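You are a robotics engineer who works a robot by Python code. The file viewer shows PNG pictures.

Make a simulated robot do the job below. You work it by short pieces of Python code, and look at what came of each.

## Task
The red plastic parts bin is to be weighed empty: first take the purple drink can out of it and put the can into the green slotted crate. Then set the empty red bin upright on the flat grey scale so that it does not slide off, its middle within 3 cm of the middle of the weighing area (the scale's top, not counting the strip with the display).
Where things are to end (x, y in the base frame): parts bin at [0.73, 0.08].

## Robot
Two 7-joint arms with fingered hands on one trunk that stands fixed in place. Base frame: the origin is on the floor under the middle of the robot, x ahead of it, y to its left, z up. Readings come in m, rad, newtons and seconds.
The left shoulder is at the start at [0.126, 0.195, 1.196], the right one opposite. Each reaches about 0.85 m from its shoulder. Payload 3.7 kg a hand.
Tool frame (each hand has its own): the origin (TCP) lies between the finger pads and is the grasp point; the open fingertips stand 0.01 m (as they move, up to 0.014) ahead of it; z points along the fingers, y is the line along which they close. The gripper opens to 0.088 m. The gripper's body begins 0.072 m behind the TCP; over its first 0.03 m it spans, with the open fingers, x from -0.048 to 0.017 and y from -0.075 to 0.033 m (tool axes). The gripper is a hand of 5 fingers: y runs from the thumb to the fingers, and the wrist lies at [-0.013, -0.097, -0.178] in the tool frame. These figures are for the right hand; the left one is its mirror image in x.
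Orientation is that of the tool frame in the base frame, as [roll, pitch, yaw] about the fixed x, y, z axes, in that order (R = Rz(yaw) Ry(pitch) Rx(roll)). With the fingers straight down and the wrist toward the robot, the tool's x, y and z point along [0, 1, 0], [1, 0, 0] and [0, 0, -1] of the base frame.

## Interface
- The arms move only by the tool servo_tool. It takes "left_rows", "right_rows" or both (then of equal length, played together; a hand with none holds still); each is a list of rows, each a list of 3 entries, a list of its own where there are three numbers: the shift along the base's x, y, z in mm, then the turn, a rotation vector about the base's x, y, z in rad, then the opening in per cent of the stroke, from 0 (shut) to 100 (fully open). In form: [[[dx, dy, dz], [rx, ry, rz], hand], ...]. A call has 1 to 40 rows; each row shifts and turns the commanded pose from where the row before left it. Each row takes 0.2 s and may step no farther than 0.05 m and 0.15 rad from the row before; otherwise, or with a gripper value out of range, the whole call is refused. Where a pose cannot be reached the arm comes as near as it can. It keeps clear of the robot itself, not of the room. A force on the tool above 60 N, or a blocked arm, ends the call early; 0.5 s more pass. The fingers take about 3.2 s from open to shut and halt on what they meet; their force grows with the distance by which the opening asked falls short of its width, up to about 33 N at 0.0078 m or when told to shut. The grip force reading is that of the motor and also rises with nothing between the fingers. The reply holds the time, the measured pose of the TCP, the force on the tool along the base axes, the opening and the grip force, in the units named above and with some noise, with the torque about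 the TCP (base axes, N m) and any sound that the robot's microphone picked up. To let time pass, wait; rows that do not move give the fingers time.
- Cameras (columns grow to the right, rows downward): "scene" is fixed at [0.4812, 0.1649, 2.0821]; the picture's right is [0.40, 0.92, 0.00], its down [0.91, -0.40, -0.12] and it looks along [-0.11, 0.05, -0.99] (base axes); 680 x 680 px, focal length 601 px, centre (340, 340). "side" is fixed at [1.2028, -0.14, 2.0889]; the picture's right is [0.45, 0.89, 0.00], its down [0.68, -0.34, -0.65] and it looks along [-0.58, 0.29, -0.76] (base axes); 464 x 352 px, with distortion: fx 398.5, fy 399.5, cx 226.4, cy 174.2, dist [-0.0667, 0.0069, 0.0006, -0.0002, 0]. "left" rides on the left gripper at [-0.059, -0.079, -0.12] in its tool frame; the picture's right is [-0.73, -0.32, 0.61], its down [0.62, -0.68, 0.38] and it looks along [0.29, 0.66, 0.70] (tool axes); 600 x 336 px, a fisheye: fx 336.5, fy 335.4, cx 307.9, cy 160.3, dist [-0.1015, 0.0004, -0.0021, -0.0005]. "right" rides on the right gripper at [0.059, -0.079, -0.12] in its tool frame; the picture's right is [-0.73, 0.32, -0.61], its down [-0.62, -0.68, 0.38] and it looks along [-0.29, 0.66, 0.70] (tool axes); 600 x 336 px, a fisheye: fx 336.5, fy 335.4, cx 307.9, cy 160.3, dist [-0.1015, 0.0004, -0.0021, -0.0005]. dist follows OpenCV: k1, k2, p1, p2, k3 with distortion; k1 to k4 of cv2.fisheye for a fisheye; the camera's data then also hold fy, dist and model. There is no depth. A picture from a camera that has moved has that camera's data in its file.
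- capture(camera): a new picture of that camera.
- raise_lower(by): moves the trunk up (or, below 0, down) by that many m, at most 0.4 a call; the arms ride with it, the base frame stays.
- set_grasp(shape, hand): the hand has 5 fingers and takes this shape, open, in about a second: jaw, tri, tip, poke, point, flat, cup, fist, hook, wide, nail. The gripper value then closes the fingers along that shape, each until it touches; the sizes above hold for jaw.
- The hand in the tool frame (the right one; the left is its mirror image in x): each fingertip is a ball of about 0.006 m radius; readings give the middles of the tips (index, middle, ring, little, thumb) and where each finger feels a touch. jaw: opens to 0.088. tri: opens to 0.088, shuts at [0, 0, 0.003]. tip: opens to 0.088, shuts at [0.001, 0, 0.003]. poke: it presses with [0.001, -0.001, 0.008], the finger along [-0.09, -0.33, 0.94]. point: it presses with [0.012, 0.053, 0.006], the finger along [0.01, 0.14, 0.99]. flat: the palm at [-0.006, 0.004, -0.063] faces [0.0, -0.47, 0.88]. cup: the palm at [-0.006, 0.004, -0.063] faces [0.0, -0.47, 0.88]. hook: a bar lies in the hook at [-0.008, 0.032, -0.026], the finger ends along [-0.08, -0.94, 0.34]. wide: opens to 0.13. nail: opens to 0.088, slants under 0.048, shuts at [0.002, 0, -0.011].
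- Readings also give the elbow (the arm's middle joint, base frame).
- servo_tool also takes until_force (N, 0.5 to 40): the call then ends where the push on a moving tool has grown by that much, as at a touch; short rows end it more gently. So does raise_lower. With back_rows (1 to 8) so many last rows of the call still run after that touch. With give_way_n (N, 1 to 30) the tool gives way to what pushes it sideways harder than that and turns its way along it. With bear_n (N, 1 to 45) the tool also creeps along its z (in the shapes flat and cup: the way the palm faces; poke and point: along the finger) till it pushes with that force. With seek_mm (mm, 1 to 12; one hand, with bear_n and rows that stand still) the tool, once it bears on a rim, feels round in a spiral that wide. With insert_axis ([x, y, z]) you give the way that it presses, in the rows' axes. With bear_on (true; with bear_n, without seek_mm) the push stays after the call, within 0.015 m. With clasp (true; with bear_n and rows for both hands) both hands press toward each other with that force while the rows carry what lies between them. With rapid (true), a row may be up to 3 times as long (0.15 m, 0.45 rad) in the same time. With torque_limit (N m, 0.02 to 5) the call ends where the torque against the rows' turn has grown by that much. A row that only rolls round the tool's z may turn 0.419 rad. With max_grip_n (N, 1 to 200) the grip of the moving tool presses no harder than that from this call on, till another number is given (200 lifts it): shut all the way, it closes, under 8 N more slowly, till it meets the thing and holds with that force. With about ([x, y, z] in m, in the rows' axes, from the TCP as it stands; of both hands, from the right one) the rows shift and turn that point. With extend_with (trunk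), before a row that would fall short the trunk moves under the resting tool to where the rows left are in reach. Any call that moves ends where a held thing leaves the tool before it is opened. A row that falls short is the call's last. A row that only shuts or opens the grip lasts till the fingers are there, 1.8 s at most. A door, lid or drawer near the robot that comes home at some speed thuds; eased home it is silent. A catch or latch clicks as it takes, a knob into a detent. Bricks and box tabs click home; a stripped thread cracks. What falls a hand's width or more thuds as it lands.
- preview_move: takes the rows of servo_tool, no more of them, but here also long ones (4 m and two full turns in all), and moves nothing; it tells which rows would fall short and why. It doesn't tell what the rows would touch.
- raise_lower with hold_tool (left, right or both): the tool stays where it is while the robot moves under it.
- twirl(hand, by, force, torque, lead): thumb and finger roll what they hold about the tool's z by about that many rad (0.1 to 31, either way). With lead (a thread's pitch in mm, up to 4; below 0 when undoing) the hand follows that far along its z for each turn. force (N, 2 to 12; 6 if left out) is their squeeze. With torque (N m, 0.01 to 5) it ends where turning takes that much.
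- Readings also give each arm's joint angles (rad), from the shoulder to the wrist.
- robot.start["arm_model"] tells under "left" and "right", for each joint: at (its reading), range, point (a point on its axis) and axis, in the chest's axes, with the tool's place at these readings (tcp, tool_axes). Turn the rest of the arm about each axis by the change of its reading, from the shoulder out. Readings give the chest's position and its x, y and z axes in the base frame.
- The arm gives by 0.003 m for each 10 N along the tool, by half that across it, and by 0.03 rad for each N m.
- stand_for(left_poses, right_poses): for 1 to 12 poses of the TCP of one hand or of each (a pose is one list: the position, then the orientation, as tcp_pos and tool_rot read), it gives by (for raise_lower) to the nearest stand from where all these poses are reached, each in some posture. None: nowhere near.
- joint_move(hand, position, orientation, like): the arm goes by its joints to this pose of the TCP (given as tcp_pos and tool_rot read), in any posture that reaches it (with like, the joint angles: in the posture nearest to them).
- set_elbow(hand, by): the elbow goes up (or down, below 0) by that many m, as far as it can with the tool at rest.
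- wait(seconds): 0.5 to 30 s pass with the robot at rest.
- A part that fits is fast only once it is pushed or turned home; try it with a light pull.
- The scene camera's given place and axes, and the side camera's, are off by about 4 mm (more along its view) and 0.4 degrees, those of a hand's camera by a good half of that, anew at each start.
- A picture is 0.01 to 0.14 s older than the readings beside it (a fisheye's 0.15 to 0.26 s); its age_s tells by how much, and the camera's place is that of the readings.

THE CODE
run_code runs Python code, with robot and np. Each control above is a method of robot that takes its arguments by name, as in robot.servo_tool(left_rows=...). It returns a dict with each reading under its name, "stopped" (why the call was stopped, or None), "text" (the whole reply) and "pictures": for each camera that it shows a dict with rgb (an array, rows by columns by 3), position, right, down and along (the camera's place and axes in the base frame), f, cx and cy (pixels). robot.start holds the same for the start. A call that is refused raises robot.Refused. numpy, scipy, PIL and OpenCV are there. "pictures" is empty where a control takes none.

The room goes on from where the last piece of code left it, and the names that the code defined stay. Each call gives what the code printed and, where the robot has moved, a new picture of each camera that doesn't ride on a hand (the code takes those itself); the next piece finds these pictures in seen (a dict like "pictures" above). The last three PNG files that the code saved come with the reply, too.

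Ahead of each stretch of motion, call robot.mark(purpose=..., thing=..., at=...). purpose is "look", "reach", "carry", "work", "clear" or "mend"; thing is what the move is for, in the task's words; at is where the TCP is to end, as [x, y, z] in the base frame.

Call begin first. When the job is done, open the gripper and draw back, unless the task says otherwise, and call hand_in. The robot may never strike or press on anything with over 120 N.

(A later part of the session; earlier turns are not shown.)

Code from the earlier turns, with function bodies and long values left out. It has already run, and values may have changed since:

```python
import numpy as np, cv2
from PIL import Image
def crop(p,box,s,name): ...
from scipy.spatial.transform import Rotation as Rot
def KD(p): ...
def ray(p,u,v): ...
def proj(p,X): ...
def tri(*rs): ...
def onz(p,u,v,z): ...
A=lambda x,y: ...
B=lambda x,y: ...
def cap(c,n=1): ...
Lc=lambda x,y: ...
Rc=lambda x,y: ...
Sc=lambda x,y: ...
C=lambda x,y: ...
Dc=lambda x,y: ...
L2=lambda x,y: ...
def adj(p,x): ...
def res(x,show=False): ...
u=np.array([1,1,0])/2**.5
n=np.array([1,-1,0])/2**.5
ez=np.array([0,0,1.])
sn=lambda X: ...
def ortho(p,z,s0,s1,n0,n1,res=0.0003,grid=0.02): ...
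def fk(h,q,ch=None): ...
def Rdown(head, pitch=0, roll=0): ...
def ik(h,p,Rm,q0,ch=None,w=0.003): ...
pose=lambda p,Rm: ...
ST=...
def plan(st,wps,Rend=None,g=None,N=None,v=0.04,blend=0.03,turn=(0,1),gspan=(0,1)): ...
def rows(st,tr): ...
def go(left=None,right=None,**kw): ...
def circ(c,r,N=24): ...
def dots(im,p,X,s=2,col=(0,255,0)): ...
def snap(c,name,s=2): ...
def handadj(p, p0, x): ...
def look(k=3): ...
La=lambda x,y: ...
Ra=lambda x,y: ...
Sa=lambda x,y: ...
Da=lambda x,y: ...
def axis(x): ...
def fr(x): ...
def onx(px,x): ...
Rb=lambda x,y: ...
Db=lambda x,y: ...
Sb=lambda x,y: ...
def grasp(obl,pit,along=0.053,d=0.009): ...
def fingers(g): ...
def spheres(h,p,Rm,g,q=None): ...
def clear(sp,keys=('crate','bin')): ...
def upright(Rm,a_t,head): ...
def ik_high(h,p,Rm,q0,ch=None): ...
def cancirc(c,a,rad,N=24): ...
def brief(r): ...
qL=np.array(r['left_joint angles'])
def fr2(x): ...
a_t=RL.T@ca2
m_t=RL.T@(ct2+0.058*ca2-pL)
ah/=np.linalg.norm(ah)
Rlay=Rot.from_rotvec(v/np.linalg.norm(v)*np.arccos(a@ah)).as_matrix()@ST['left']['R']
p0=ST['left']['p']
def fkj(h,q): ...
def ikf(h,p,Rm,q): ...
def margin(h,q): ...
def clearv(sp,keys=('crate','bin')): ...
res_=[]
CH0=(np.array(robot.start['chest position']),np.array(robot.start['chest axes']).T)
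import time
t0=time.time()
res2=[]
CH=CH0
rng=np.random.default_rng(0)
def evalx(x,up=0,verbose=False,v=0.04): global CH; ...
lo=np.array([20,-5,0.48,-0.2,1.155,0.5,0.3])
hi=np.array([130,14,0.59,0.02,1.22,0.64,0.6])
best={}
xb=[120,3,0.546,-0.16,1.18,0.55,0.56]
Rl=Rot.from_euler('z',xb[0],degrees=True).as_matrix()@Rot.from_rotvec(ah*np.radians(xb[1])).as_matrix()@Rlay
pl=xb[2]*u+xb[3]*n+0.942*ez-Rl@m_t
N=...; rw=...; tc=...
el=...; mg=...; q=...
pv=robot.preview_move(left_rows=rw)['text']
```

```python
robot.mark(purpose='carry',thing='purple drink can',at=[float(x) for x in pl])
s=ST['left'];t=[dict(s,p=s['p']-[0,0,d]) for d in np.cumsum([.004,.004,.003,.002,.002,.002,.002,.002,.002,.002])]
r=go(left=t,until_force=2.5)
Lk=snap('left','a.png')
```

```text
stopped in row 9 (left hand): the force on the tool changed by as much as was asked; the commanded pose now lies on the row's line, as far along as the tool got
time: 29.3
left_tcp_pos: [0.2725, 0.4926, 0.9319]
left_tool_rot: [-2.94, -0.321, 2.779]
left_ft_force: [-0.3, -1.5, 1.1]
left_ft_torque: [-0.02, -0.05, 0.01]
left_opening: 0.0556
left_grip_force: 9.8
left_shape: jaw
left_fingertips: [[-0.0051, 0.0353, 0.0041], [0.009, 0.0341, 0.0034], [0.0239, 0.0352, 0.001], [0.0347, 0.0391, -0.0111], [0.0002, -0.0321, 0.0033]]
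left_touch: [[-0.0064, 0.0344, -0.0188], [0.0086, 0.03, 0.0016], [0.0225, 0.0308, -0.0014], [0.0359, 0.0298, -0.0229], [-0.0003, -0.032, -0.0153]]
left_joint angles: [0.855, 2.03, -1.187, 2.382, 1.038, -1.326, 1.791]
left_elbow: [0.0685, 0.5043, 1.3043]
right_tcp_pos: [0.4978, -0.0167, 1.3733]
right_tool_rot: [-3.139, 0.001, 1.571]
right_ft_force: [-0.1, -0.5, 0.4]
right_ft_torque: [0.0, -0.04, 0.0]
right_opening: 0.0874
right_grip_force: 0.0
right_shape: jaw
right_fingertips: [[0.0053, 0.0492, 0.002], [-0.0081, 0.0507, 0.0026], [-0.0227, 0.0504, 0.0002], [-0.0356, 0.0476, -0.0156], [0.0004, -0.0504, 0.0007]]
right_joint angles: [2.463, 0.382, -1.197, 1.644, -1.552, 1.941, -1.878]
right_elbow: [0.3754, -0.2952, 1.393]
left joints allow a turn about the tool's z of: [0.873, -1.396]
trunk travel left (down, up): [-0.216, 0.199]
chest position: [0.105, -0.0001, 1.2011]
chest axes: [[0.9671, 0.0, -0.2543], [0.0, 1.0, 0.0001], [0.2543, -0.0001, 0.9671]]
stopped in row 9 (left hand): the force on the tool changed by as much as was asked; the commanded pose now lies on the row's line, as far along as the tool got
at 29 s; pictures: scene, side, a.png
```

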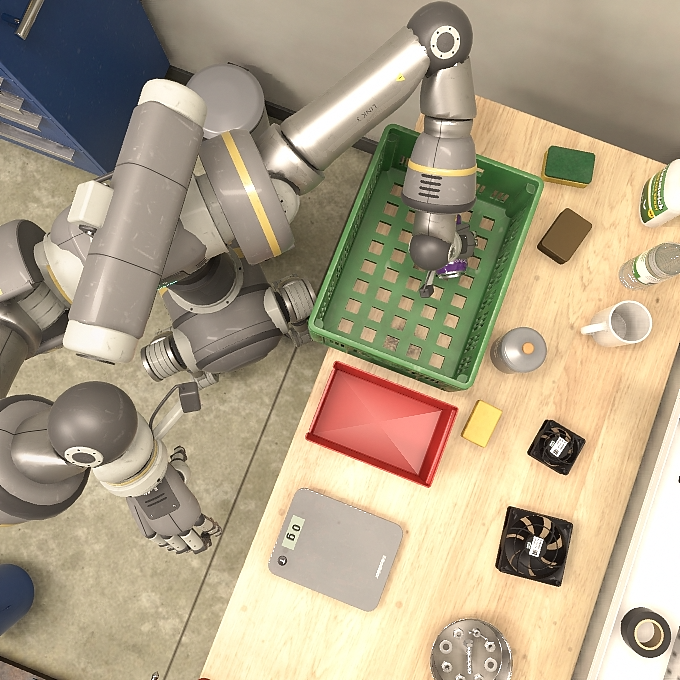

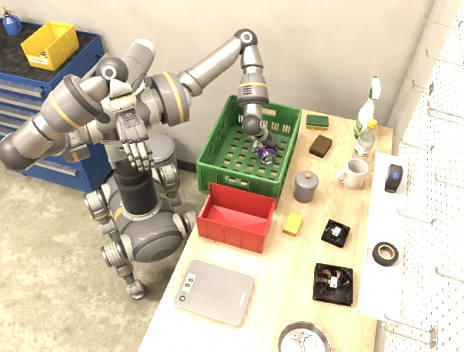

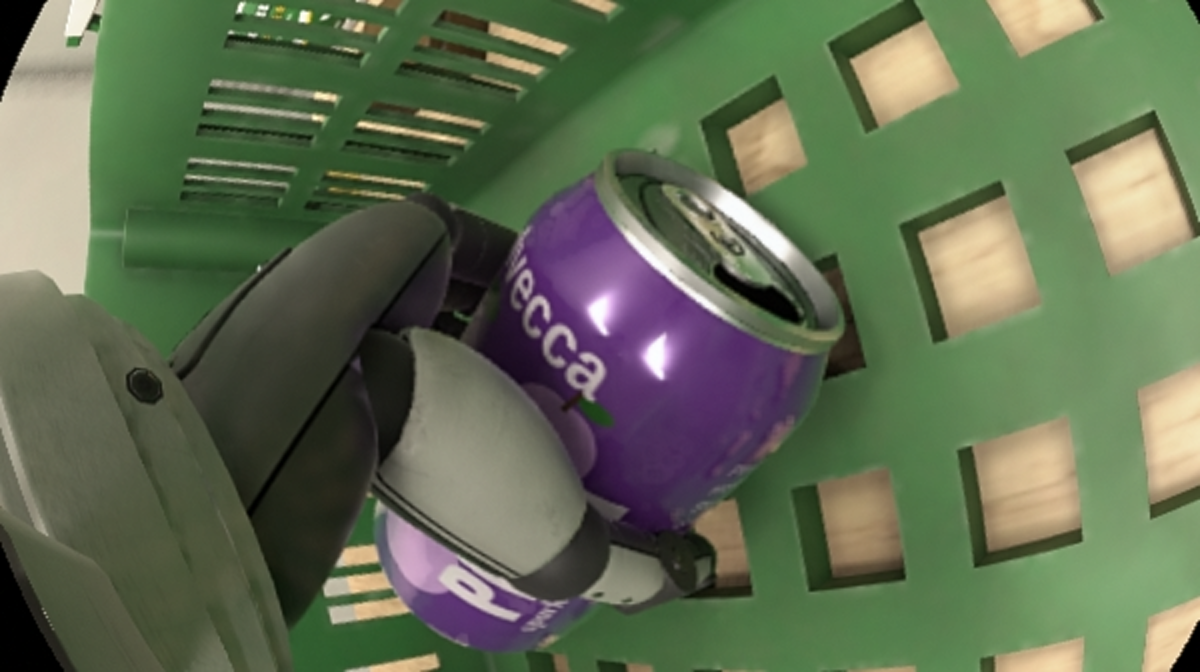

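```python
qL=np.array(r['left_joint angles']);qR=np.array(r['right_joint angles'])
V=look(3)
Image.fromarray(ortho(V['S'],1.020,0.39,0.69,0.08,0.32)).save('a.png')
Image.fromarray(ortho(V['S'],0.963,0.39,0.69,0.08,0.32)).save('b.png')
shift=(0.586-0.5416)*u+(0.4605-0.2102)*n+0.017*ez
def track(h,tr,q):
    qs=[];em=0
    for s in tr:
        q,e=ikf(h,s['p'],s['R'],q);em=max(em,e);qs.append(q)
    return qs,em
def carry(st): return plan(st,[st['p']+[0,0,0.05],st['p']+shift+[0,0,0.035],st['p']+shift],N=14,blend=0.015)
for roll in[0,10,20,30,40]:
  for pit in[0,10]:
    Rm=Rdown(45,pit,roll);p=0.653*u+0.21*n+0.993*ez
    p1=ST['left']['p']
    t1=plan(ST['left'],[np.r_[p1[:2],1.13],np.r_[p[:2],1.13],p],Rm,g=50,turn=(0.15,0.75));t2=carry(t1[-1])
    qs,em=track('left',t1,qL);q2,e2=track('left',t2,qs[-1])
    print('L',roll,pit,round(em,4),round(e2,4),round(min(margin('left',q) for q in qs+q2),2),qs[-1].round(2),q2[-1].round(2),sn(fk('left',qs[-1])[2][3]).round(2),sn(fk('left',q2[-1])[2][3]).round(2),clear(spheres('left',p,Rm,50,qs[-1]),['crate']),clear(spheres('left',p,Rm,50,qs[-1]),['bin']))
for roll in[0,-10,-20,10]:
  for pit in[0,-10]:
    Rm=Rdown(45,pit,roll);p=0.43*u+0.205*n+0.94*ez
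    t1=plan(ST['right'],[np.r_[p[:2],1.10],p],Rm,g=50,turn=(0,0.7));t2=carry(t1[-1])
    qs,em=track('right',t1,qR);q2,e2=track('right',t2,qs[-1])
    print('R',roll,pit,round(em,4),round(e2,4),round(min(margin('right',q) for q in qs+q2),2),qs[-1].round(2),q2[-1].round(2),(fk('right',qs[-1])[2][3]).round(2),(fk('right',q2[-1])[2][3]).round(2),clear(spheres('right',p,Rm,50,qs[-1]),['crate']),clear(spheres('right',p,Rm,50,qs[-1]),['bin']))
```

```text
L 0 0 0.0002 0.2064 0.03 [-0.57  2.42  0.46  1.94  1.2  -1.05  1.99] [-1.12  2.54  1.27  0.98  1.16 -1.35  1.56] [ 0.52 -0.05  1.35] [0.55 0.04 1.24] (0.0553, 14, 'crate', 3) (0.0145, 16, 'bin', 3)
L 0 10 0.0002 0.2029 0.03 [-0.6   2.44  0.46  2.02  0.98 -1.17  2.19] [-1.12  2.54  1.25  1.1   0.97 -1.39  1.71] [ 0.52 -0.04  1.35] [0.55 0.04 1.24] (0.0552, 14, 'crate', 0) (0.0137, 16, 'bin', 3)
L 10 0 0.0002 0.2535 0.03 [-0.62  2.52  0.48  1.86  1.32 -1.15  1.87] [-1.12  2.54  1.28  0.9   1.16 -1.49  1.45] [ 0.52 -0.02  1.35] [0.55 0.04 1.24] (0.0678, 29, 'crate', 3) (0.0145, 16, 'bin', 3)
L 10 10 0.0002 0.2448 0.03 [-0.63  2.53  0.48  1.95  1.11 -1.24  2.06] [-1.12  2.54  1.25  1.02  0.99 -1.51  1.57] [ 0.52 -0.01  1.35] [0.55 0.04 1.24] (0.0678, 29, 'crate', 3) (0.0137, 16, 'bin', 3)
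L 20 0 0.004 0.2991 0.03 [-0.72  2.54  0.6   1.77  1.35 -1.35  1.73] [-1.12  2.54  1.27  0.82  1.16 -1.62  1.35] [0.53 0.   1.33] [0.55 0.04 1.24] (0.0713, 29, 'crate', 3) (0.0145, 16, 'bin', 3)
L 20 10 0.004 0.2853 0.03 [-0.74  2.54  0.6   1.87  1.15 -1.42  1.88] [-1.12  2.54  1.25  0.95  1.   -1.62  1.45] [0.53 0.   1.33] [0.55 0.04 1.24] (0.0721, 29, 'crate', 3) (0.0137, 16, 'bin', 3)
L 30 0 0.0144 0.3853 0.03 [-0.86  2.54  0.77  1.67  1.31 -1.58  1.6 ] [-1.12  2.54  1.28  0.52  1.09 -1.69  1.15] [0.54 0.02 1.3 ] [0.55 0.04 1.24] (0.0756, 29, 'crate', 3) (0.0124, 19, 'bin', 3)
L 30 10 0.0122 0.3241 0.03 [-0.86  2.54  0.74  1.79  1.13 -1.61  1.71] [-1.12  2.54  1.24  0.89  0.99 -1.73  1.34] [0.54 0.02 1.3 ] [0.55 0.04 1.24] (0.0772, 29, 'crate', 3) (0.0135, 9, 'bin', 3)
L 40 0 0.0246 0.4613 0.03 [-1.03  2.54  0.95  1.57  1.2  -1.81  1.46] [-1.08  2.54  1.22  1.98  1.12 -1.98  1.76] [0.54 0.03 1.26] [0.54 0.03 1.25] (0.0807, 29, 'crate', 3) (0.0081, 19, 'bin', 3)
L 40 10 0.02 0.3852 0.03 [-1.    2.54  0.9   1.7   1.06 -1.8   1.54] [-1.12  2.54  1.21  1.    0.99 -1.87  1.3 ] [0.54 0.03 1.27] [0.55 0.04 1.24] (0.082, 34, 'crate', 0) (0.0056, 9, 'bin', 3)
R 0 0 0.0002 0.0003 0.07 [ 1.71  0.16 -1.72  2.02 -2.36  1.22 -1.9 ] [ 1.75  0.48 -1.64  1.57 -1.89  0.86 -2.72] [ 0.46 -0.22  1.15] [ 0.43 -0.32  1.17] (0.0196, 4, 'crate', 2) (0.0165, 16, 'bin', 2)
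R 0 -10 0.0002 0.0003 0.07 [ 1.73  0.1  -1.68  1.91 -2.12  1.26 -2.03] [ 1.74  0.39 -1.57  1.44 -1.79  1.07 -2.83] [ 0.46 -0.2   1.16] [ 0.44 -0.29  1.17] (0.0201, 4, 'crate', 2) (0.0164, 16, 'bin', 2)
R -10 0 0.0002 0.0003 0.07 [ 1.8   0.06 -1.8   2.02 -2.38  1.32 -1.86] [ 1.84  0.45 -1.76  1.64 -2.08  0.88 -2.57] [ 0.46 -0.18  1.18] [ 0.44 -0.31  1.19] (0.0004, 4, 'crate', 2) (0.0165, 16, 'bin', 2)
R -10 -10 0.0002 0.0003 0.07 [ 1.82  0.01 -1.76  1.9  -2.15  1.36 -1.97] [ 1.82  0.36 -1.7   1.51 -1.93  1.07 -2.7 ] [ 0.46 -0.17  1.19] [ 0.45 -0.28  1.19] (-0.006, 5, 'crate', 2) (0.0164, 16, 'bin', 2)
R -20 0 0.0002 0.0003 0.07 [ 1.88 -0.06 -1.88  2.   -2.37  1.43 -1.82] [ 1.92  0.39 -1.88  1.7  -2.24  0.94 -2.42] [ 0.46 -0.15  1.21] [ 0.44 -0.3   1.21] (-0.009, 4, 'crate', 2) (0.0129, 7, 'bin', 0)
R -20 -10 0.0002 0.0003 0.07 [ 1.89 -0.1  -1.83  1.88 -2.16  1.45 -1.93] [ 1.9   0.31 -1.82  1.57 -2.07  1.1  -2.56] [ 0.45 -0.13  1.21] [ 0.45 -0.27  1.21] (-0.02, 4, 'crate', 0) (0.0081, 7, 'bin', 0)
R 10 0 0.0002 0.0002 0.08 [ 1.61  0.24 -1.63  2.02 -2.31  1.1  -1.96] [ 1.66  0.5  -1.52  1.49 -1.7   0.87 -2.88] [ 0.45 -0.25  1.12] [ 0.43 -0.33  1.15] (0.0422, 4, 'crate', 2) (0.011, 14, 'bin', 1)
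R 10 -10 0.0002 0.0003 0.04 [ 1.64  0.19 -1.6   1.9  -2.07  1.17 -2.11] [ 1.66  0.39 -1.45  1.35 -1.65  1.09 -2.97] [ 0.45 -0.23  1.13] [ 0.44 -0.3   1.14] (0.0463, 4, 'crate', 0) (0.0078, 13, 'bin', 1)
at 29 s; pictures: a.png, b.png
```

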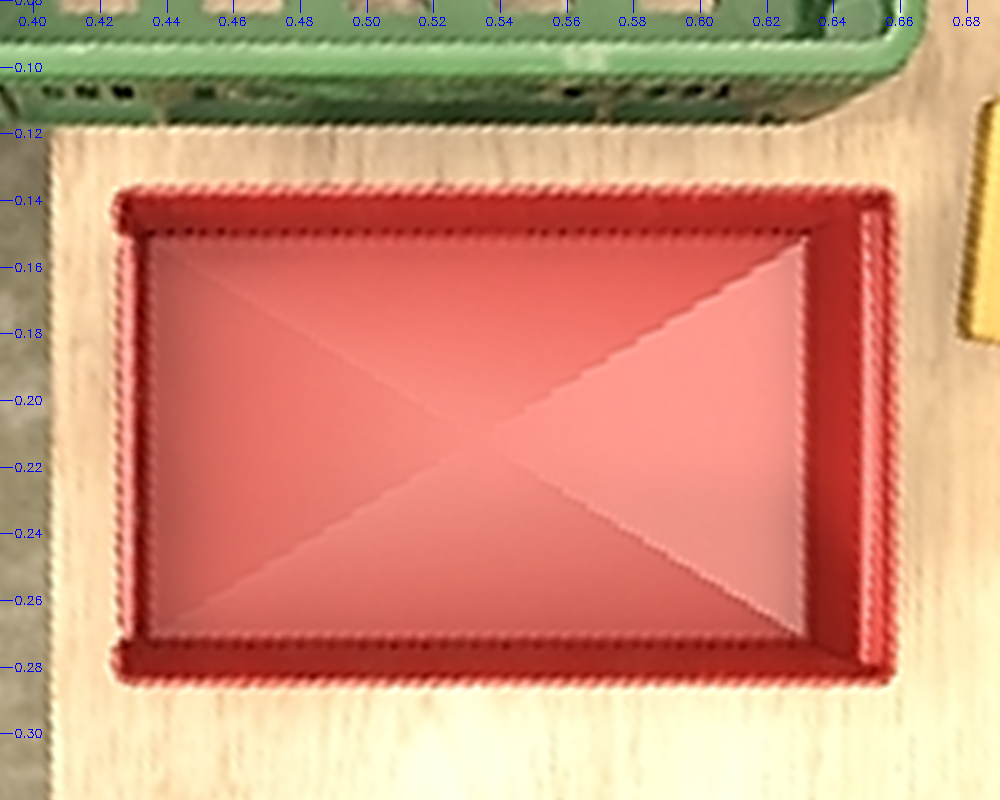

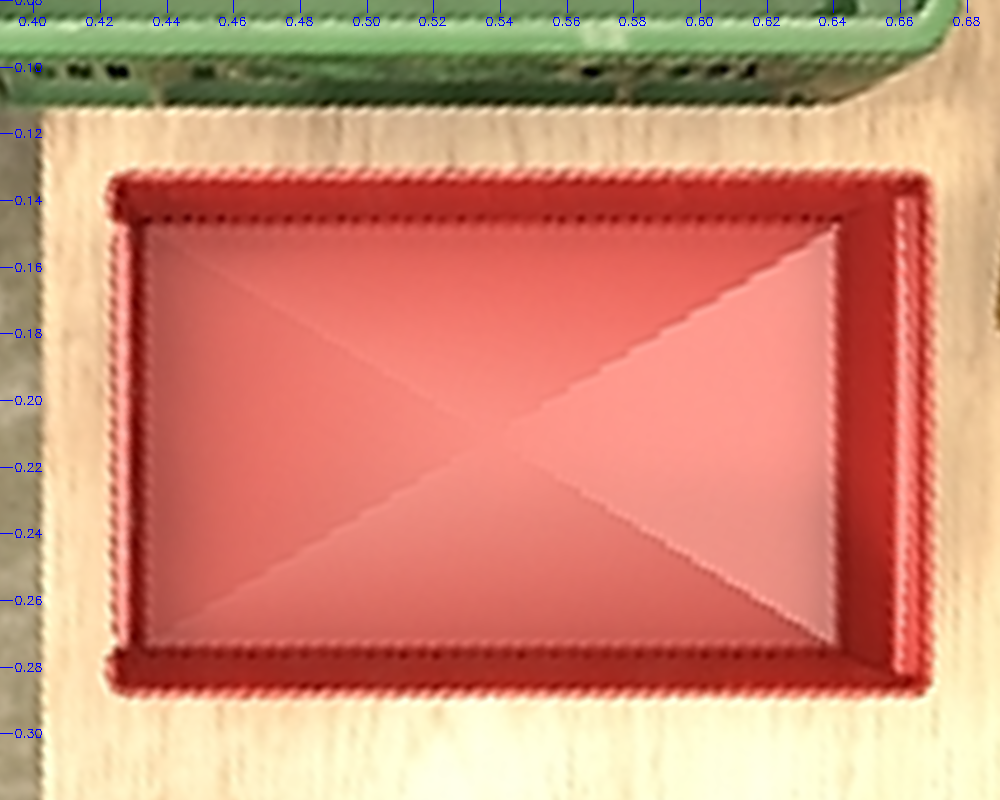

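```python
for roll in[0,-10,-20,-30]:
  for pit in[0,8]:
   for nn in[0.21]:
    Rm=Rdown(45,pit,roll);p=0.653*u+nn*n+0.993*ez
    for seed in[[1.7,0.7,-1.6,2.0,0.7,-1.5,2.0],[2.2,0.7,-2.2,2.0,1.0,-1.2,2.0]]:
        q0,e0=ik('left',p,Rm,np.array(seed));st=dict(p=p,R=Rm,g=0);t2=carry(st);q2,e2=track('left',t2,q0)
        print('L',roll,pit,round(e0,4),round(e2,4),round(min(margin('left',q) for q in [q0]+q2),2),q0.round(2),q2[-1].round(2),sn(fk('left',q0)[2][3]).round(2),sn(fk('left',q2[-1])[2][3]).round(2),clear(spheres('left',p,Rm,50,q0),['crate'])[:2],clear(spheres('left',p,Rm,50,q0),['bin'])[:2])
    print('   stand',robot.stand_for(left_poses=[pose(p,Rm),pose(p+shift,Rm),pose(p+shift+[0,0,0.06],Rm)])['by'])
```

```text
L 0 0 0.0 0.0002 0.35 [ 1.79  1.06 -1.6   1.94  0.89 -1.59  1.68] [ 1.82  0.19 -1.57  0.69  0.94 -1.39  1.35] [ 0.55 -0.11  1.19] [0.49 0.16 1.19] (0.055, 34) (0.0145, 16)
L 0 0 0.0 0.0002 0.28 [ 2.32  0.95 -2.28  1.94  1.07 -1.31  1.86] [ 1.98  0.15 -2.08  0.69  1.4  -1.23  1.42] [ 0.55 -0.09  1.28] [0.48 0.17 1.23] (0.0553, 14) (0.0145, 16)
   stand -0.2
L 0 8 0.0 0.0002 0.32 [ 1.79  1.05 -1.65  2.01  0.73 -1.63  1.76] [ 1.8   0.23 -1.61  0.84  0.8  -1.41  1.48] [ 0.56 -0.11  1.19] [0.49 0.15 1.19] (0.0455, 34) (0.0139, 16)
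L 0 8 0.0 0.0002 0.24 [ 2.32  0.92 -2.32  2.01  0.91 -1.38  1.99] [ 2.    0.17 -2.12  0.84  1.23 -1.23  1.6 ] [ 0.55 -0.08  1.28] [0.48 0.16 1.24] (0.0552, 14) (0.0139, 16)
   stand -0.2
L -10 0 0.0 0.0003 0.49 [ 1.75  1.15 -1.57  2.01  0.85 -1.43  1.76] [ 1.79  0.34 -1.54  0.94  0.91 -1.31  1.53] [ 0.55 -0.14  1.18] [0.51 0.12 1.19] (0.0399, 13) (0.0145, 16)
L -10 0 0.0 0.0003 0.31 [ 2.31  1.06 -2.26  2.01  0.96 -1.21  1.94] [ 2.02  0.29 -2.07  0.94  1.32 -1.1   1.64] [ 0.54 -0.13  1.26] [0.5  0.13 1.24] (0.0399, 13) (0.0145, 16)
   stand -0.2
L -10 8 0.0 0.0002 0.44 [ 1.74  1.14 -1.61  2.07  0.68 -1.49  1.86] [ 1.78  0.35 -1.58  1.03  0.76 -1.35  1.65] [ 0.55 -0.14  1.18] [0.52 0.12 1.18] (0.04, 13) (0.0139, 16)
L -10 8 0.0 0.0002 0.28 [ 2.29  1.04 -2.29  2.07  0.79 -1.3   2.08] [ 2.02  0.29 -2.09  1.03  1.14 -1.14  1.81] [ 0.55 -0.12  1.26] [0.5  0.13 1.24] (0.04, 13) (0.0139, 16)
   stand -0.1
L -20 0 0.0 0.0002 0.45 [ 1.71  1.24 -1.56  2.06  0.79 -1.26  1.86] [ 1.77  0.45 -1.53  1.11  0.87 -1.2   1.69] [ 0.54 -0.17  1.18] [0.53 0.09 1.18] (0.0253, 13) (0.013, 15)
L -20 0 0.0 0.0002 0.34 [ 2.27  1.17 -2.23  2.06  0.85 -1.1   2.03] [ 2.03  0.4  -2.06  1.11  1.21 -0.98  1.83] [ 0.54 -0.16  1.24] [0.52 0.1  1.24] (0.0253, 13) (0.013, 15)
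   stand -0.1
L -20 8 0.0 0.0002 0.38 [ 1.69  1.22 -1.59  2.12  0.61 -1.35  1.98] [ 1.75  0.45 -1.56  1.18  0.7  -1.26  1.82] [ 0.54 -0.16  1.18] [0.53 0.09 1.17] (0.0249, 2) (0.011, 15)
L -20 8 0.0 0.0002 0.32 [ 2.24  1.14 -2.24  2.12  0.66 -1.21  2.18] [ 2.02  0.39 -2.07  1.18  1.01 -1.05  2.01] [ 0.54 -0.15  1.24] [0.52 0.1  1.24] (0.0249, 2) (0.011, 15)
   stand -0.1
L -30 0 0.0 0.0002 0.4 [ 1.67  1.32 -1.57  2.1   0.71 -1.08  1.99] [ 1.74  0.55 -1.53  1.24  0.81 -1.07  1.85] [ 0.53 -0.19  1.18] [0.54 0.06 1.17] (0.0058, 2) (0.0053, 15)
L -30 0 0.0 0.0002 0.37 [ 2.22  1.27 -2.2   2.1   0.71 -0.97  2.14] [ 2.02  0.49 -2.05  1.24  1.06 -0.86  2.04] [ 0.53 -0.19  1.23] [0.53 0.07 1.24] (0.0058, 2) (0.0053, 15)
   stand -0.1
L -30 8 0.0 0.0002 0.34 [ 1.64  1.3  -1.59  2.16  0.51 -1.19  2.13] [ 1.72  0.53 -1.55  1.29  0.62 -1.16  1.99] [ 0.53 -0.19  1.17] [0.54 0.06 1.16] (0.0051, 2) (0.0011, 15)
L -30 8 0.0001 0.0002 0.34 [ 2.18  1.24 -2.21  2.16  0.52 -1.11  2.3 ] [ 2.    0.47 -2.05  1.29  0.86 -0.97  2.22] [ 0.53 -0.18  1.22] [0.53 0.08 1.24] (0.0051, 2) (0.0011, 15)
   stand -0.1
at 29 s; pictures: scene, side
```

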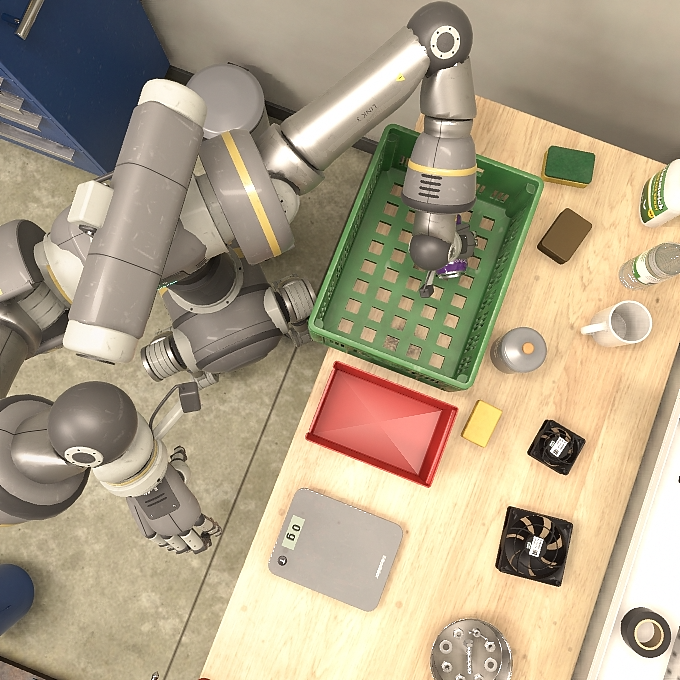

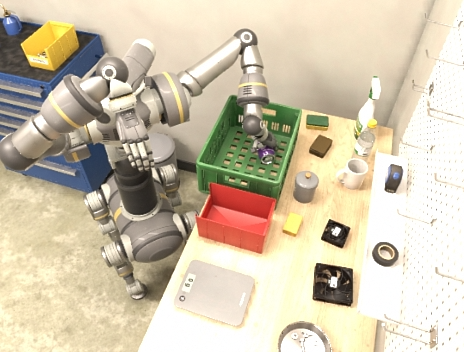

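```python
RbL=Rdown(45,3,-10);pbL=0.653*u+0.212*n+0.993*ez
RbR=Rdown(45,0,5);pbR=0.4295*u+0.203*n+0.94*ez
sL=ST['left']
for tgt in[pbL,pbL+shift*0.5,pbL+shift]:
    print(robot.stand_for(left_poses=[pose(tgt,RbL)])['by'])
tr=[dict(sL,p=sL['p']+[0,0,0.2]),dict(p=pbL+[0,0,0.14],R=RbL,g=50),dict(p=pbL,R=RbL,g=50),dict(p=pbL+shift,R=RbL,g=50)]
print(robot.preview_move(left_rows=rows(sL,tr))['text'])
tr=[dict(p=pbR+[0,0,0.16],R=RbR,g=50),dict(p=pbR,R=RbR,g=50),dict(p=pbR+[0,0,0.05],R=RbR,g=50),dict(p=pbR+shift+[0,0,0.03],R=RbR,g=50),dict(p=pbR+shift,R=RbR,g=50)]
print(robot.preview_move(right_rows=rows(ST['right'],tr))['text'])
# joint path for the left arm from above the crate to above the back wall
tu=plan(sL,[sL['p']+[0,0,0.2]]);qs,em=track('left',tu,qL);qa=qs[-1];print(qa,em)
for seed in[[1.75,1.15,-1.57,2.01,0.85,-1.43,1.76],[2.1,1.1,-1.8,2.0,1.1,-1.4,1.8]]:
    qb,e=ik('left',pbL+[0,0,0.08],RbL,np.array(seed));print(qb,e)
    for a in np.linspace(0,1,9):
        q=qa+(qb-qa)*a;p,Rm,J=fk('left',q);print(sn(p).round(3),sn(J[3]).round(2),clear(spheres('left',p,Rm,90,q)),np.degrees(Rot.from_matrix(Rm@RbL.T).magnitude()).round())
```

```text
0.0
0.0
-0.1
left hand would fall short: row 4 (row 4: joint 1, 2 at its end (1 is at the shoulder); short by 0.075 m and 0.0 rad; another posture of the arm reaches the last pose; with extend_with the robot looks for a place from which the rows are in reach)
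left fingertips at the last pose, as now bent (base frame): [[0.849, 0.188, 1.007], [0.838, 0.197, 1.006], [0.829, 0.208, 1.007], [0.821, 0.22, 1.015], [0.798, 0.144, 1.004]]
every row is in reach
right fingertips at the last pose, as now bent (base frame): [[0.687, 0.052, 0.957], [0.697, 0.043, 0.955], [0.707, 0.033, 0.956], [0.716, 0.022, 0.971], [0.62, -0.021, 0.957]]
[ 1.0123  2.3293 -0.6933  2.3285  1.6071 -1.5961  1.3706] 8.342730991887381e-05
[ 1.8857  1.1397 -1.4992  2.0236  0.935  -1.5808  1.6967] 1.2759278656899344e-05
[ 0.541 -0.156  1.132] [ 0.31 -0.32  1.37] (0.0746, 20, 'crate', 3) 41.0
[ 0.565 -0.137  1.102] [ 0.34 -0.33  1.32] (0.0364, 20, 'crate', 3) 36.0
[ 0.588 -0.107  1.076] [ 0.38 -0.33  1.28] (0.0031, 21, 'crate', 3) 32.0
[ 0.61  -0.067  1.055] [ 0.41 -0.32  1.25] (-0.0075, 21, 'crate', 3) 29.0
[ 0.628 -0.019  1.041] [ 0.45 -0.3   1.22] (-0.0021, 29, 'crate', 3) 24.0
[0.642 0.035 1.036] [ 0.48 -0.27  1.2 ] (0.0148, 29, 'crate', 3) 20.0
[0.651 0.094 1.04 ] [ 0.51 -0.23  1.19] (-0.008, 17, 'crate', 0) 14.0
[0.655 0.153 1.052] [ 0.53 -0.18  1.19] (0.0287, 16, 'bin', 0) 8.0
[0.653 0.212 1.073] [ 0.55 -0.14  1.21] (0.0547, 16, 'bin', 3) 0.0
[ 2.1489  1.1299 -1.8167  2.0236  0.9983 -1.4826  1.7644] 6.669118632452519e-06
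[ 0.541 -0.156  1.132] [ 0.31 -0.32  1.37] (0.0746, 20, 'crate', 3) 41.0
[ 0.563 -0.137  1.096] [ 0.34 -0.34  1.32] (0.0355, 20, 'crate', 3) 37.0
[ 0.584 -0.104  1.065] [ 0.37 -0.34  1.27] (0.0037, 21, 'crate', 3) 33.0
[ 0.604 -0.06   1.041] [ 0.41 -0.33  1.24] (-0.008, 22, 'crate', 3) 30.0
[ 0.62  -0.008  1.027] [ 0.45 -0.3   1.21] (-0.008, 31, 'crate', 3) 26.0
[0.633 0.049 1.023] [ 0.48 -0.27  1.2 ] (-0.0019, 15, 'crate', 3) 22.0
[0.642 0.107 1.03 ] [ 0.51 -0.23  1.2 ] (-0.0018, 17, 'crate', 0) 16.0
[0.649 0.162 1.047] [ 0.53 -0.18  1.21] (0.0274, 31, 'crate', 3) 9.0
[0.653 0.212 1.073] [ 0.54 -0.14  1.24] (0.0547, 16, 'bin', 3) 0.0
at 29 s; pictures: scene, side
```

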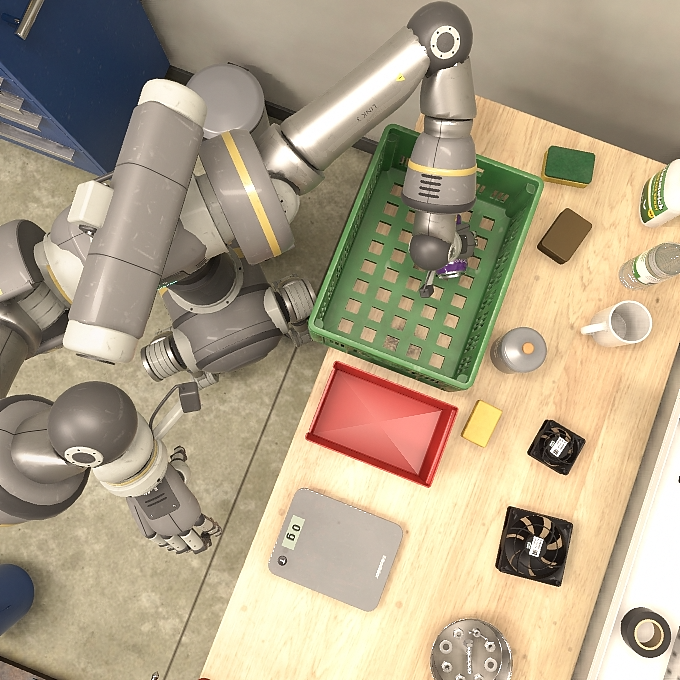

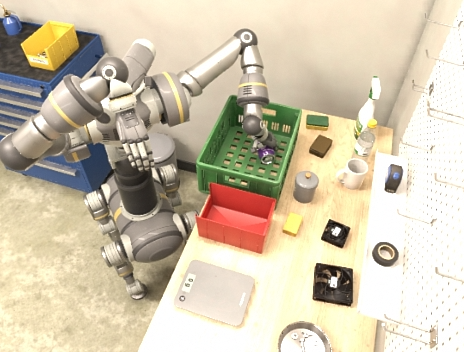

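```python
sL=ST['left'];ptop=np.r_[sL['p'][:2]+[0.03,-0.015],1.2]
robot.mark(purpose='clear',thing='purple drink can',at=[float(x) for x in ptop])
so_=dict(sL,g=96.)
t=[so_,so_]+plan(so_,[sL['p']+[0,0,0.12],ptop],N=11)
r=go(left=t)
qL=np.array(r['left_joint angles'])
snap('left','a.png')
for z in[1.15,1.17]:
    qb,e=ik('left',np.r_[pbL[:2],z],RbL,np.array([2.1,1.1,-1.7,2.0,1.1,-1.5,1.7]));print(qb,e)
    for a in np.linspace(0,1,9):
        q=qL+(qb-qL)*a;p,Rm,J=fk('left',q);print(sn(p).round(3),sn(J[3]).round(2),clear(spheres('left',p,Rm,96,q)))
    st=dict(p=np.r_[pbL[:2],z],R=RbL,g=96);t1=plan(st,[pbL]);qs,em=track('left',t1,qb);q2,e2=track('left',carry(t1[-1]),qs[-1]);print(qs[-1],q2[-1],e2,sn(fk('left',qs[-1])[2][3]),clear(spheres('left',pbL,RbL,50,qs[-1]),['crate']))
```

```text
None
time: 33.2
left_tcp_pos: [0.3031, 0.4795, 1.1991]
left_tool_rot: [-2.938, -0.323, 2.78]
left_ft_force: [-0.1, 1.0, -0.3]
left_ft_torque: [0.0, -0.01, 0.0]
left_opening: 0.0812
left_grip_force: 0.1
left_shape: jaw
left_fingertips: [[-0.0048, 0.0491, 0.0032], [0.0089, 0.0473, 0.0038], [0.0226, 0.0472, -0.0006], [0.0379, 0.0482, -0.0162], [-0.0001, -0.0483, 0.0023]]
left_joint angles: [0.887, 2.302, -0.391, 2.183, 1.754, -1.749, 1.325]
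left_elbow: [0.0195, 0.4503, 1.3836]
right_tcp_pos: [0.498, -0.0166, 1.3732]
right_tool_rot: [-3.139, 0.001, 1.571]
right_ft_force: [-0.6, 0.3, 0.4]
right_ft_torque: [0.0, -0.02, 0.01]
right_opening: 0.0874
right_grip_force: 0.1
right_shape: jaw
right_fingertips: [[0.0053, 0.0492, 0.002], [-0.0081, 0.0507, 0.0026], [-0.0227, 0.0504, 0.0002], [-0.0356, 0.0476, -0.0156], [0.0004, -0.0504, 0.0007]]
right_joint angles: [2.463, 0.382, -1.197, 1.644, -1.552, 1.941, -1.878]
right_elbow: [0.3754, -0.2952, 1.393]
left joints allow a turn about the tool's z of: [2.967, -1.571]
trunk travel left (down, up): [-0.216, 0.199]
chest position: [0.1051, 0.0, 1.2011]
chest axes: [[0.9671, 0.0, -0.2543], [0.0, 1.0, 0.0], [0.2543, 0.0, 0.9671]]
[ 2.2097  1.103  -1.6599  1.9596  1.1155 -1.6192  1.6397] 8.676259363066817e-06
[ 0.552 -0.125  1.2  ] [ 0.33 -0.3   1.38] (0.1236, 20, 'crate', 3)
[ 0.574 -0.122  1.164] [ 0.36 -0.33  1.33] (0.0803, 20, 'crate', 3)
[ 0.596 -0.1    1.13 ] [ 0.38 -0.33  1.28] (0.0408, 20, 'crate', 3)
[ 0.616 -0.063  1.104] [ 0.42 -0.32  1.24] (0.0129, 23, 'crate', 3)
[ 0.632 -0.012  1.088] [ 0.45 -0.29  1.22] (0.0042, 26, 'crate', 3)
[0.645 0.045 1.085] [ 0.49 -0.26  1.2 ] (0.0189, 26, 'crate', 3)
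[0.652 0.105 1.096] [ 0.51 -0.22  1.21] (0.0325, 26, 'crate', 3)
[0.654 0.161 1.118] [ 0.53 -0.18  1.23] (0.0601, 26, 'crate', 3)
[0.653 0.212 1.15 ] [ 0.54 -0.13  1.26] (0.1063, 39, 'crate', 2)
[ 1.9424  1.132  -1.8193  2.0276  0.8244 -1.3923  1.8647] [ 1.8721  0.3318 -1.7375  0.9644  0.9915 -1.2554  1.6239] 0.00023853728823062777 [ 0.549  -0.1354  1.2077] (0.0419, 13, 'crate', 0)
[ 2.2417  1.089  -1.6423  1.9336  1.1453 -1.6471  1.6119] 1.2723631693879745e-05
[ 0.552 -0.125  1.2  ] [ 0.33 -0.3   1.38] (0.1236, 20, 'crate', 3)
[ 0.574 -0.122  1.165] [ 0.36 -0.33  1.33] (0.0815, 20, 'crate', 3)
[ 0.596 -0.1    1.133] [ 0.39 -0.33  1.28] (0.0435, 20, 'crate', 3)
[ 0.616 -0.062  1.109] [ 0.42 -0.32  1.24] (0.0174, 23, 'crate', 3)
[ 0.633 -0.011  1.095] [ 0.45 -0.29  1.22] (0.0087, 26, 'crate', 3)
[0.646 0.047 1.095] [ 0.49 -0.26  1.2 ] (0.0222, 26, 'crate', 3)
[0.653 0.106 1.109] [ 0.52 -0.22  1.21] (0.0398, 26, 'crate', 3)
[0.655 0.162 1.134] [ 0.54 -0.17  1.23] (0.0723, 26, 'crate', 3)
[0.653 0.212 1.17 ] [ 0.54 -0.13  1.27] (0.1092, 39, 'crate', 2)
[ 1.9431  1.132  -1.8201  2.0276  0.8246 -1.3921  1.8649] [ 1.8724  0.3317 -1.7382  0.9644  0.992  -1.2552  1.624 ] 0.00023853007919088574 [ 0.549  -0.1354  1.2078] (0.0419, 13, 'crate', 0)
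at 33 s; pictures: scene, side, a.png
```

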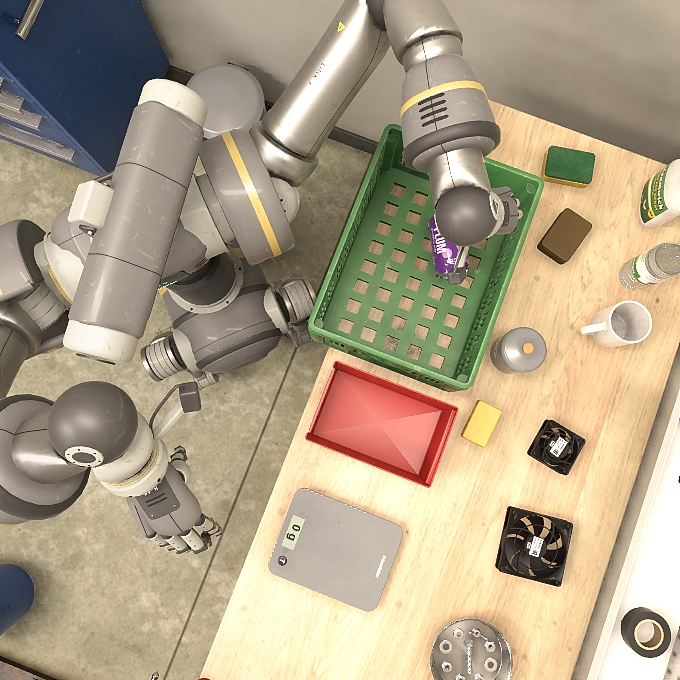

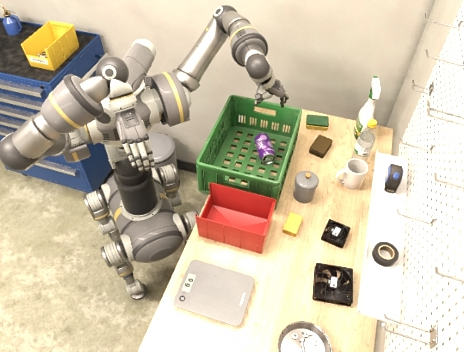

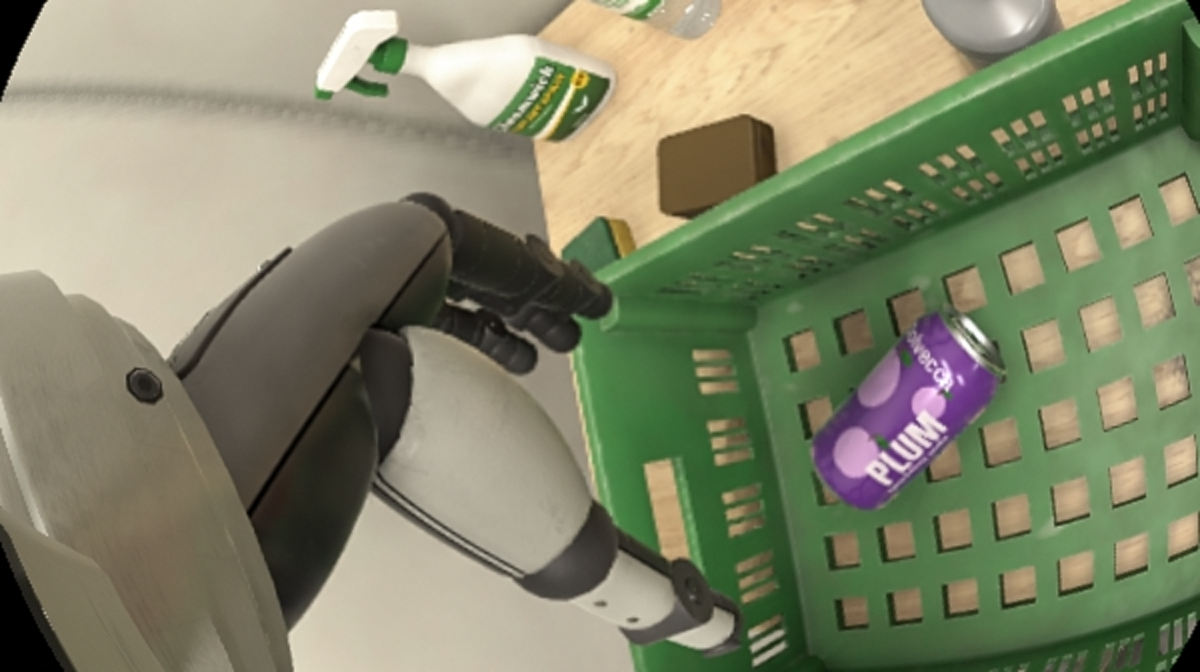

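```python
cand={}
for s_,n_,z in[(0.653,0.212,1.17),(0.653,0.212,1.21),(0.653,0.212,1.25),(0.62,0.1,1.22),(0.62,0.1,1.25)]:
  for sd in[(1.2,-0.7),(1.5,-1.0),(1.8,-1.3),(2.1,-1.6)]:
    pe=s_*u+n_*n+z*ez
    qb,e=ik('left',pe,RbL,np.array([sd[0],1.2,sd[1],2.0,1.1,-1.6,1.6]))
    cl=9;zm=9
    for a in np.linspace(0,1,15):
        q=qL+(qb-qL)*a;p,Rm,J=fk('left',q);cl=min(cl,clearv(spheres('left',p,Rm,96,q)).min());zm=min(zm,p[2])
    st=dict(p=pe,R=RbL,g=96);t1=plan(st,[pbL+[0,0,0.12],pbL]);qs,em=track('left',t1,qb);q2,e2=track('left',carry(t1[-1]),qs[-1])
    cand[(n_,z,sd[0])]=(pe,qb)
    print(n_,z,qb.round(2),'clear',round(cl,3),'zmin',round(zm,3),'grasp',qs[-1].round(2),round(fk('left',qs[-1])[2][3][2],3),round(clearv(spheres('left',pbL,RbL,50,qs[-1]),['crate'])[32:].min(),3),round(max(em,e2),4))
```

```text
0.212 1.17 [ 1.61  0.97 -0.83  1.93  0.87 -1.95  1.41] clear 0.053 zmin 1.125 grasp [ 1.24  1.07 -0.96  2.03  0.65 -1.62  1.61] 1.11 0.029 0.0003
0.212 1.17 [ 1.76  1.03 -1.04  1.93  0.96 -1.87  1.48] clear 0.043 zmin 1.117 grasp [ 1.42  1.12 -1.19  2.03  0.71 -1.56  1.69] 1.139 0.04 0.0003
0.212 1.17 [ 1.95  1.07 -1.28  1.93  1.05 -1.78  1.54] clear 0.029 zmin 1.108 grasp [ 1.64  1.14 -1.46  2.03  0.76 -1.49  1.77] 1.169 0.049 0.0002
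0.212 1.17 [ 2.18  1.09 -1.56  1.93  1.12 -1.68  1.6 ] clear 0.013 zmin 1.097 grasp [ 1.88  1.14 -1.74  2.03  0.81 -1.41  1.84] 1.199 0.058 0.0002
0.212 1.21 [ 1.78  0.96 -0.92  1.87  0.94 -1.98  1.4 ] clear 0.059 zmin 1.138 grasp [ 1.33  1.1  -1.08  2.03  0.68 -1.59  1.66] 1.125 0.035 0.0003
0.212 1.21 [ 1.85  0.99 -1.03  1.87  0.99 -1.93  1.43] clear 0.053 zmin 1.134 grasp [ 1.43  1.12 -1.2   2.03  0.71 -1.55  1.7 ] 1.14 0.04 0.0003
0.212 1.21 [ 2.03  1.04 -1.26  1.87  1.09 -1.84  1.49] clear 0.04 zmin 1.124 grasp [ 1.65  1.14 -1.46  2.03  0.76 -1.49  1.77] 1.169 0.049 0.0003
0.212 1.21 [ 2.24  1.05 -1.53  1.87  1.17 -1.73  1.54] clear 0.025 zmin 1.113 grasp [ 1.88  1.14 -1.74  2.03  0.81 -1.41  1.84] 1.199 0.058 0.0003
0.212 1.25 [ 1.96  0.95 -1.04  1.79  1.03 -1.98  1.39] clear 0.062 zmin 1.146 grasp [ 1.46  1.12 -1.24  2.03  0.72 -1.55  1.71] 1.144 0.042 0.0003
0.212 1.25 [ 1.96  0.95 -1.04  1.79  1.03 -1.98  1.39] clear 0.062 zmin 1.146 grasp [ 1.46  1.12 -1.24  2.03  0.72 -1.55  1.71] 1.144 0.042 0.0003
0.212 1.25 [ 2.11  0.99 -1.25  1.79  1.12 -1.89  1.44] clear 0.051 zmin 1.137 grasp [ 1.65  1.14 -1.47  2.03  0.77 -1.49  1.77] 1.17 0.049 0.0003
0.212 1.25 [ 2.3   1.01 -1.5   1.79  1.21 -1.78  1.49] clear 0.036 zmin 1.126 grasp [ 1.88  1.14 -1.74  2.03  0.81 -1.41  1.84] 1.199 0.058 0.0003
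0.1 1.22 [ 1.75  1.3  -0.8   2.14  1.18 -1.98  1.4 ] clear 0.078 zmin 1.161 grasp [ 1.35  1.1  -1.1   2.03  0.69 -1.58  1.66] 1.128 0.036 0.0003
0.1 1.22 [ 1.79  1.31 -0.85  2.14  1.19 -1.96  1.41] clear 0.076 zmin 1.16 grasp [ 1.39  1.11 -1.15  2.03  0.7  -1.57  1.68] 1.134 0.038 0.0003
0.1 1.22 [ 2.04  1.35 -1.13  2.14  1.23 -1.89  1.44] clear 0.063 zmin 1.149 grasp [ 1.62  1.14 -1.43  2.03  0.76 -1.5   1.76] 1.166 0.048 0.0002
0.1 1.22 [ 2.31  1.36 -1.44  2.14  1.27 -1.83  1.46] clear 0.048 zmin 1.137 grasp [ 1.87  1.14 -1.73  2.03  0.81 -1.42  1.84] 1.198 0.058 0.0002
0.1 1.25 [ 2.04  1.29 -1.04  2.07  1.24 -1.98  1.39] clear 0.075 zmin 1.161 grasp [ 1.56  1.13 -1.36  2.03  0.74 -1.51  1.74] 1.158 0.046 0.0002
0.1 1.25 [ 2.04  1.29 -1.04  2.07  1.24 -1.98  1.39] clear 0.075 zmin 1.161 grasp [ 1.56  1.14 -1.36  2.03  0.74 -1.51  1.74] 1.158 0.046 0.0002
0.1 1.25 [ 2.1   1.3  -1.12  2.07  1.25 -1.96  1.4 ] clear 0.072 zmin 1.159 grasp [ 1.62  1.14 -1.44  2.03  0.76 -1.49  1.76] 1.166 0.048 0.0002
0.1 1.25 [ 2.36  1.32 -1.41  2.07  1.3  -1.88  1.43] clear 0.058 zmin 1.147 grasp [ 1.87  1.14 -1.73  2.03  0.81 -1.42  1.84] 1.198 0.058 0.0002
at 33 s; pictures: none, as the robot has not moved
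```

```python
pe=0.62*u+0.1*n+1.235*ez
qb,e=ik('left',pe,RbL,np.array([1.85,1.2,-1.35,2.0,1.1,-1.6,1.6]))
print(qb,min(fk('left',qL+(qb-qL)*a)[0][2] for a in np.linspace(0,1,15)))
robot.mark(purpose='reach',thing='red plastic parts bin',at=[float(x) for x in pbL])
ps=pose(pe,RbL)
try:
    r=robot.joint_move(hand='left',position=ps[:3],orientation=ps[3:],like=[float(x) for x in qb]);print(r['text'])
    ST['left']=dict(p=pe,R=RbL,g=96.)
except robot.Refused as ex: print('refused',ex)
```

```text
[ 2.1134  1.327  -1.173   2.1042  1.2513 -1.9137  1.425 ] 1.1521413772637619
time: 36.3
left_tcp_pos: [0.5087, 0.3684, 1.2341]
left_tool_rot: [3.092, 0.17, 2.354]
left_ft_force: [-0.5, 0.5, -0.1]
left_ft_torque: [-0.02, -0.01, 0.03]
left_opening: 0.0812
left_grip_force: 0.0
left_shape: jaw
left_fingertips: [[-0.0048, 0.0491, 0.0032], [0.0089, 0.0473, 0.0038], [0.0226, 0.0472, -0.0006], [0.0379, 0.0482, -0.0162], [-0.0001, -0.0483, 0.0023]]
left_joint angles: [2.136, 1.33, -1.199, 2.103, 1.258, -1.909, 1.424]
left_elbow: [0.2218, 0.513, 1.2374]
right_tcp_pos: [0.4983, -0.0165, 1.373]
right_tool_rot: [-3.139, 0.001, 1.571]
right_ft_force: [-1.1, -1.0, 0.4]
right_ft_torque: [-0.02, 0.01, -0.05]
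right_opening: 0.0874
right_grip_force: 0.1
right_shape: jaw
right_fingertips: [[0.0053, 0.0492, 0.002], [-0.0081, 0.0507, 0.0026], [-0.0227, 0.0504, 0.0002], [-0.0356, 0.0476, -0.0156], [0.0004, -0.0504, 0.0007]]
right_joint angles: [2.461, 0.382, -1.197, 1.644, -1.553, 1.941, -1.878]
right_elbow: [0.3754, -0.2952, 1.393]
trunk travel left (down, up): [-0.216, 0.199]
chest position: [0.1051, 0.0001, 1.2012]
chest axes: [[0.9672, -0.0001, -0.2541], [0.0, 1.0, -0.0001], [0.2541, 0.0001, 0.9672]]
at 36 s; pictures: scene, side
```

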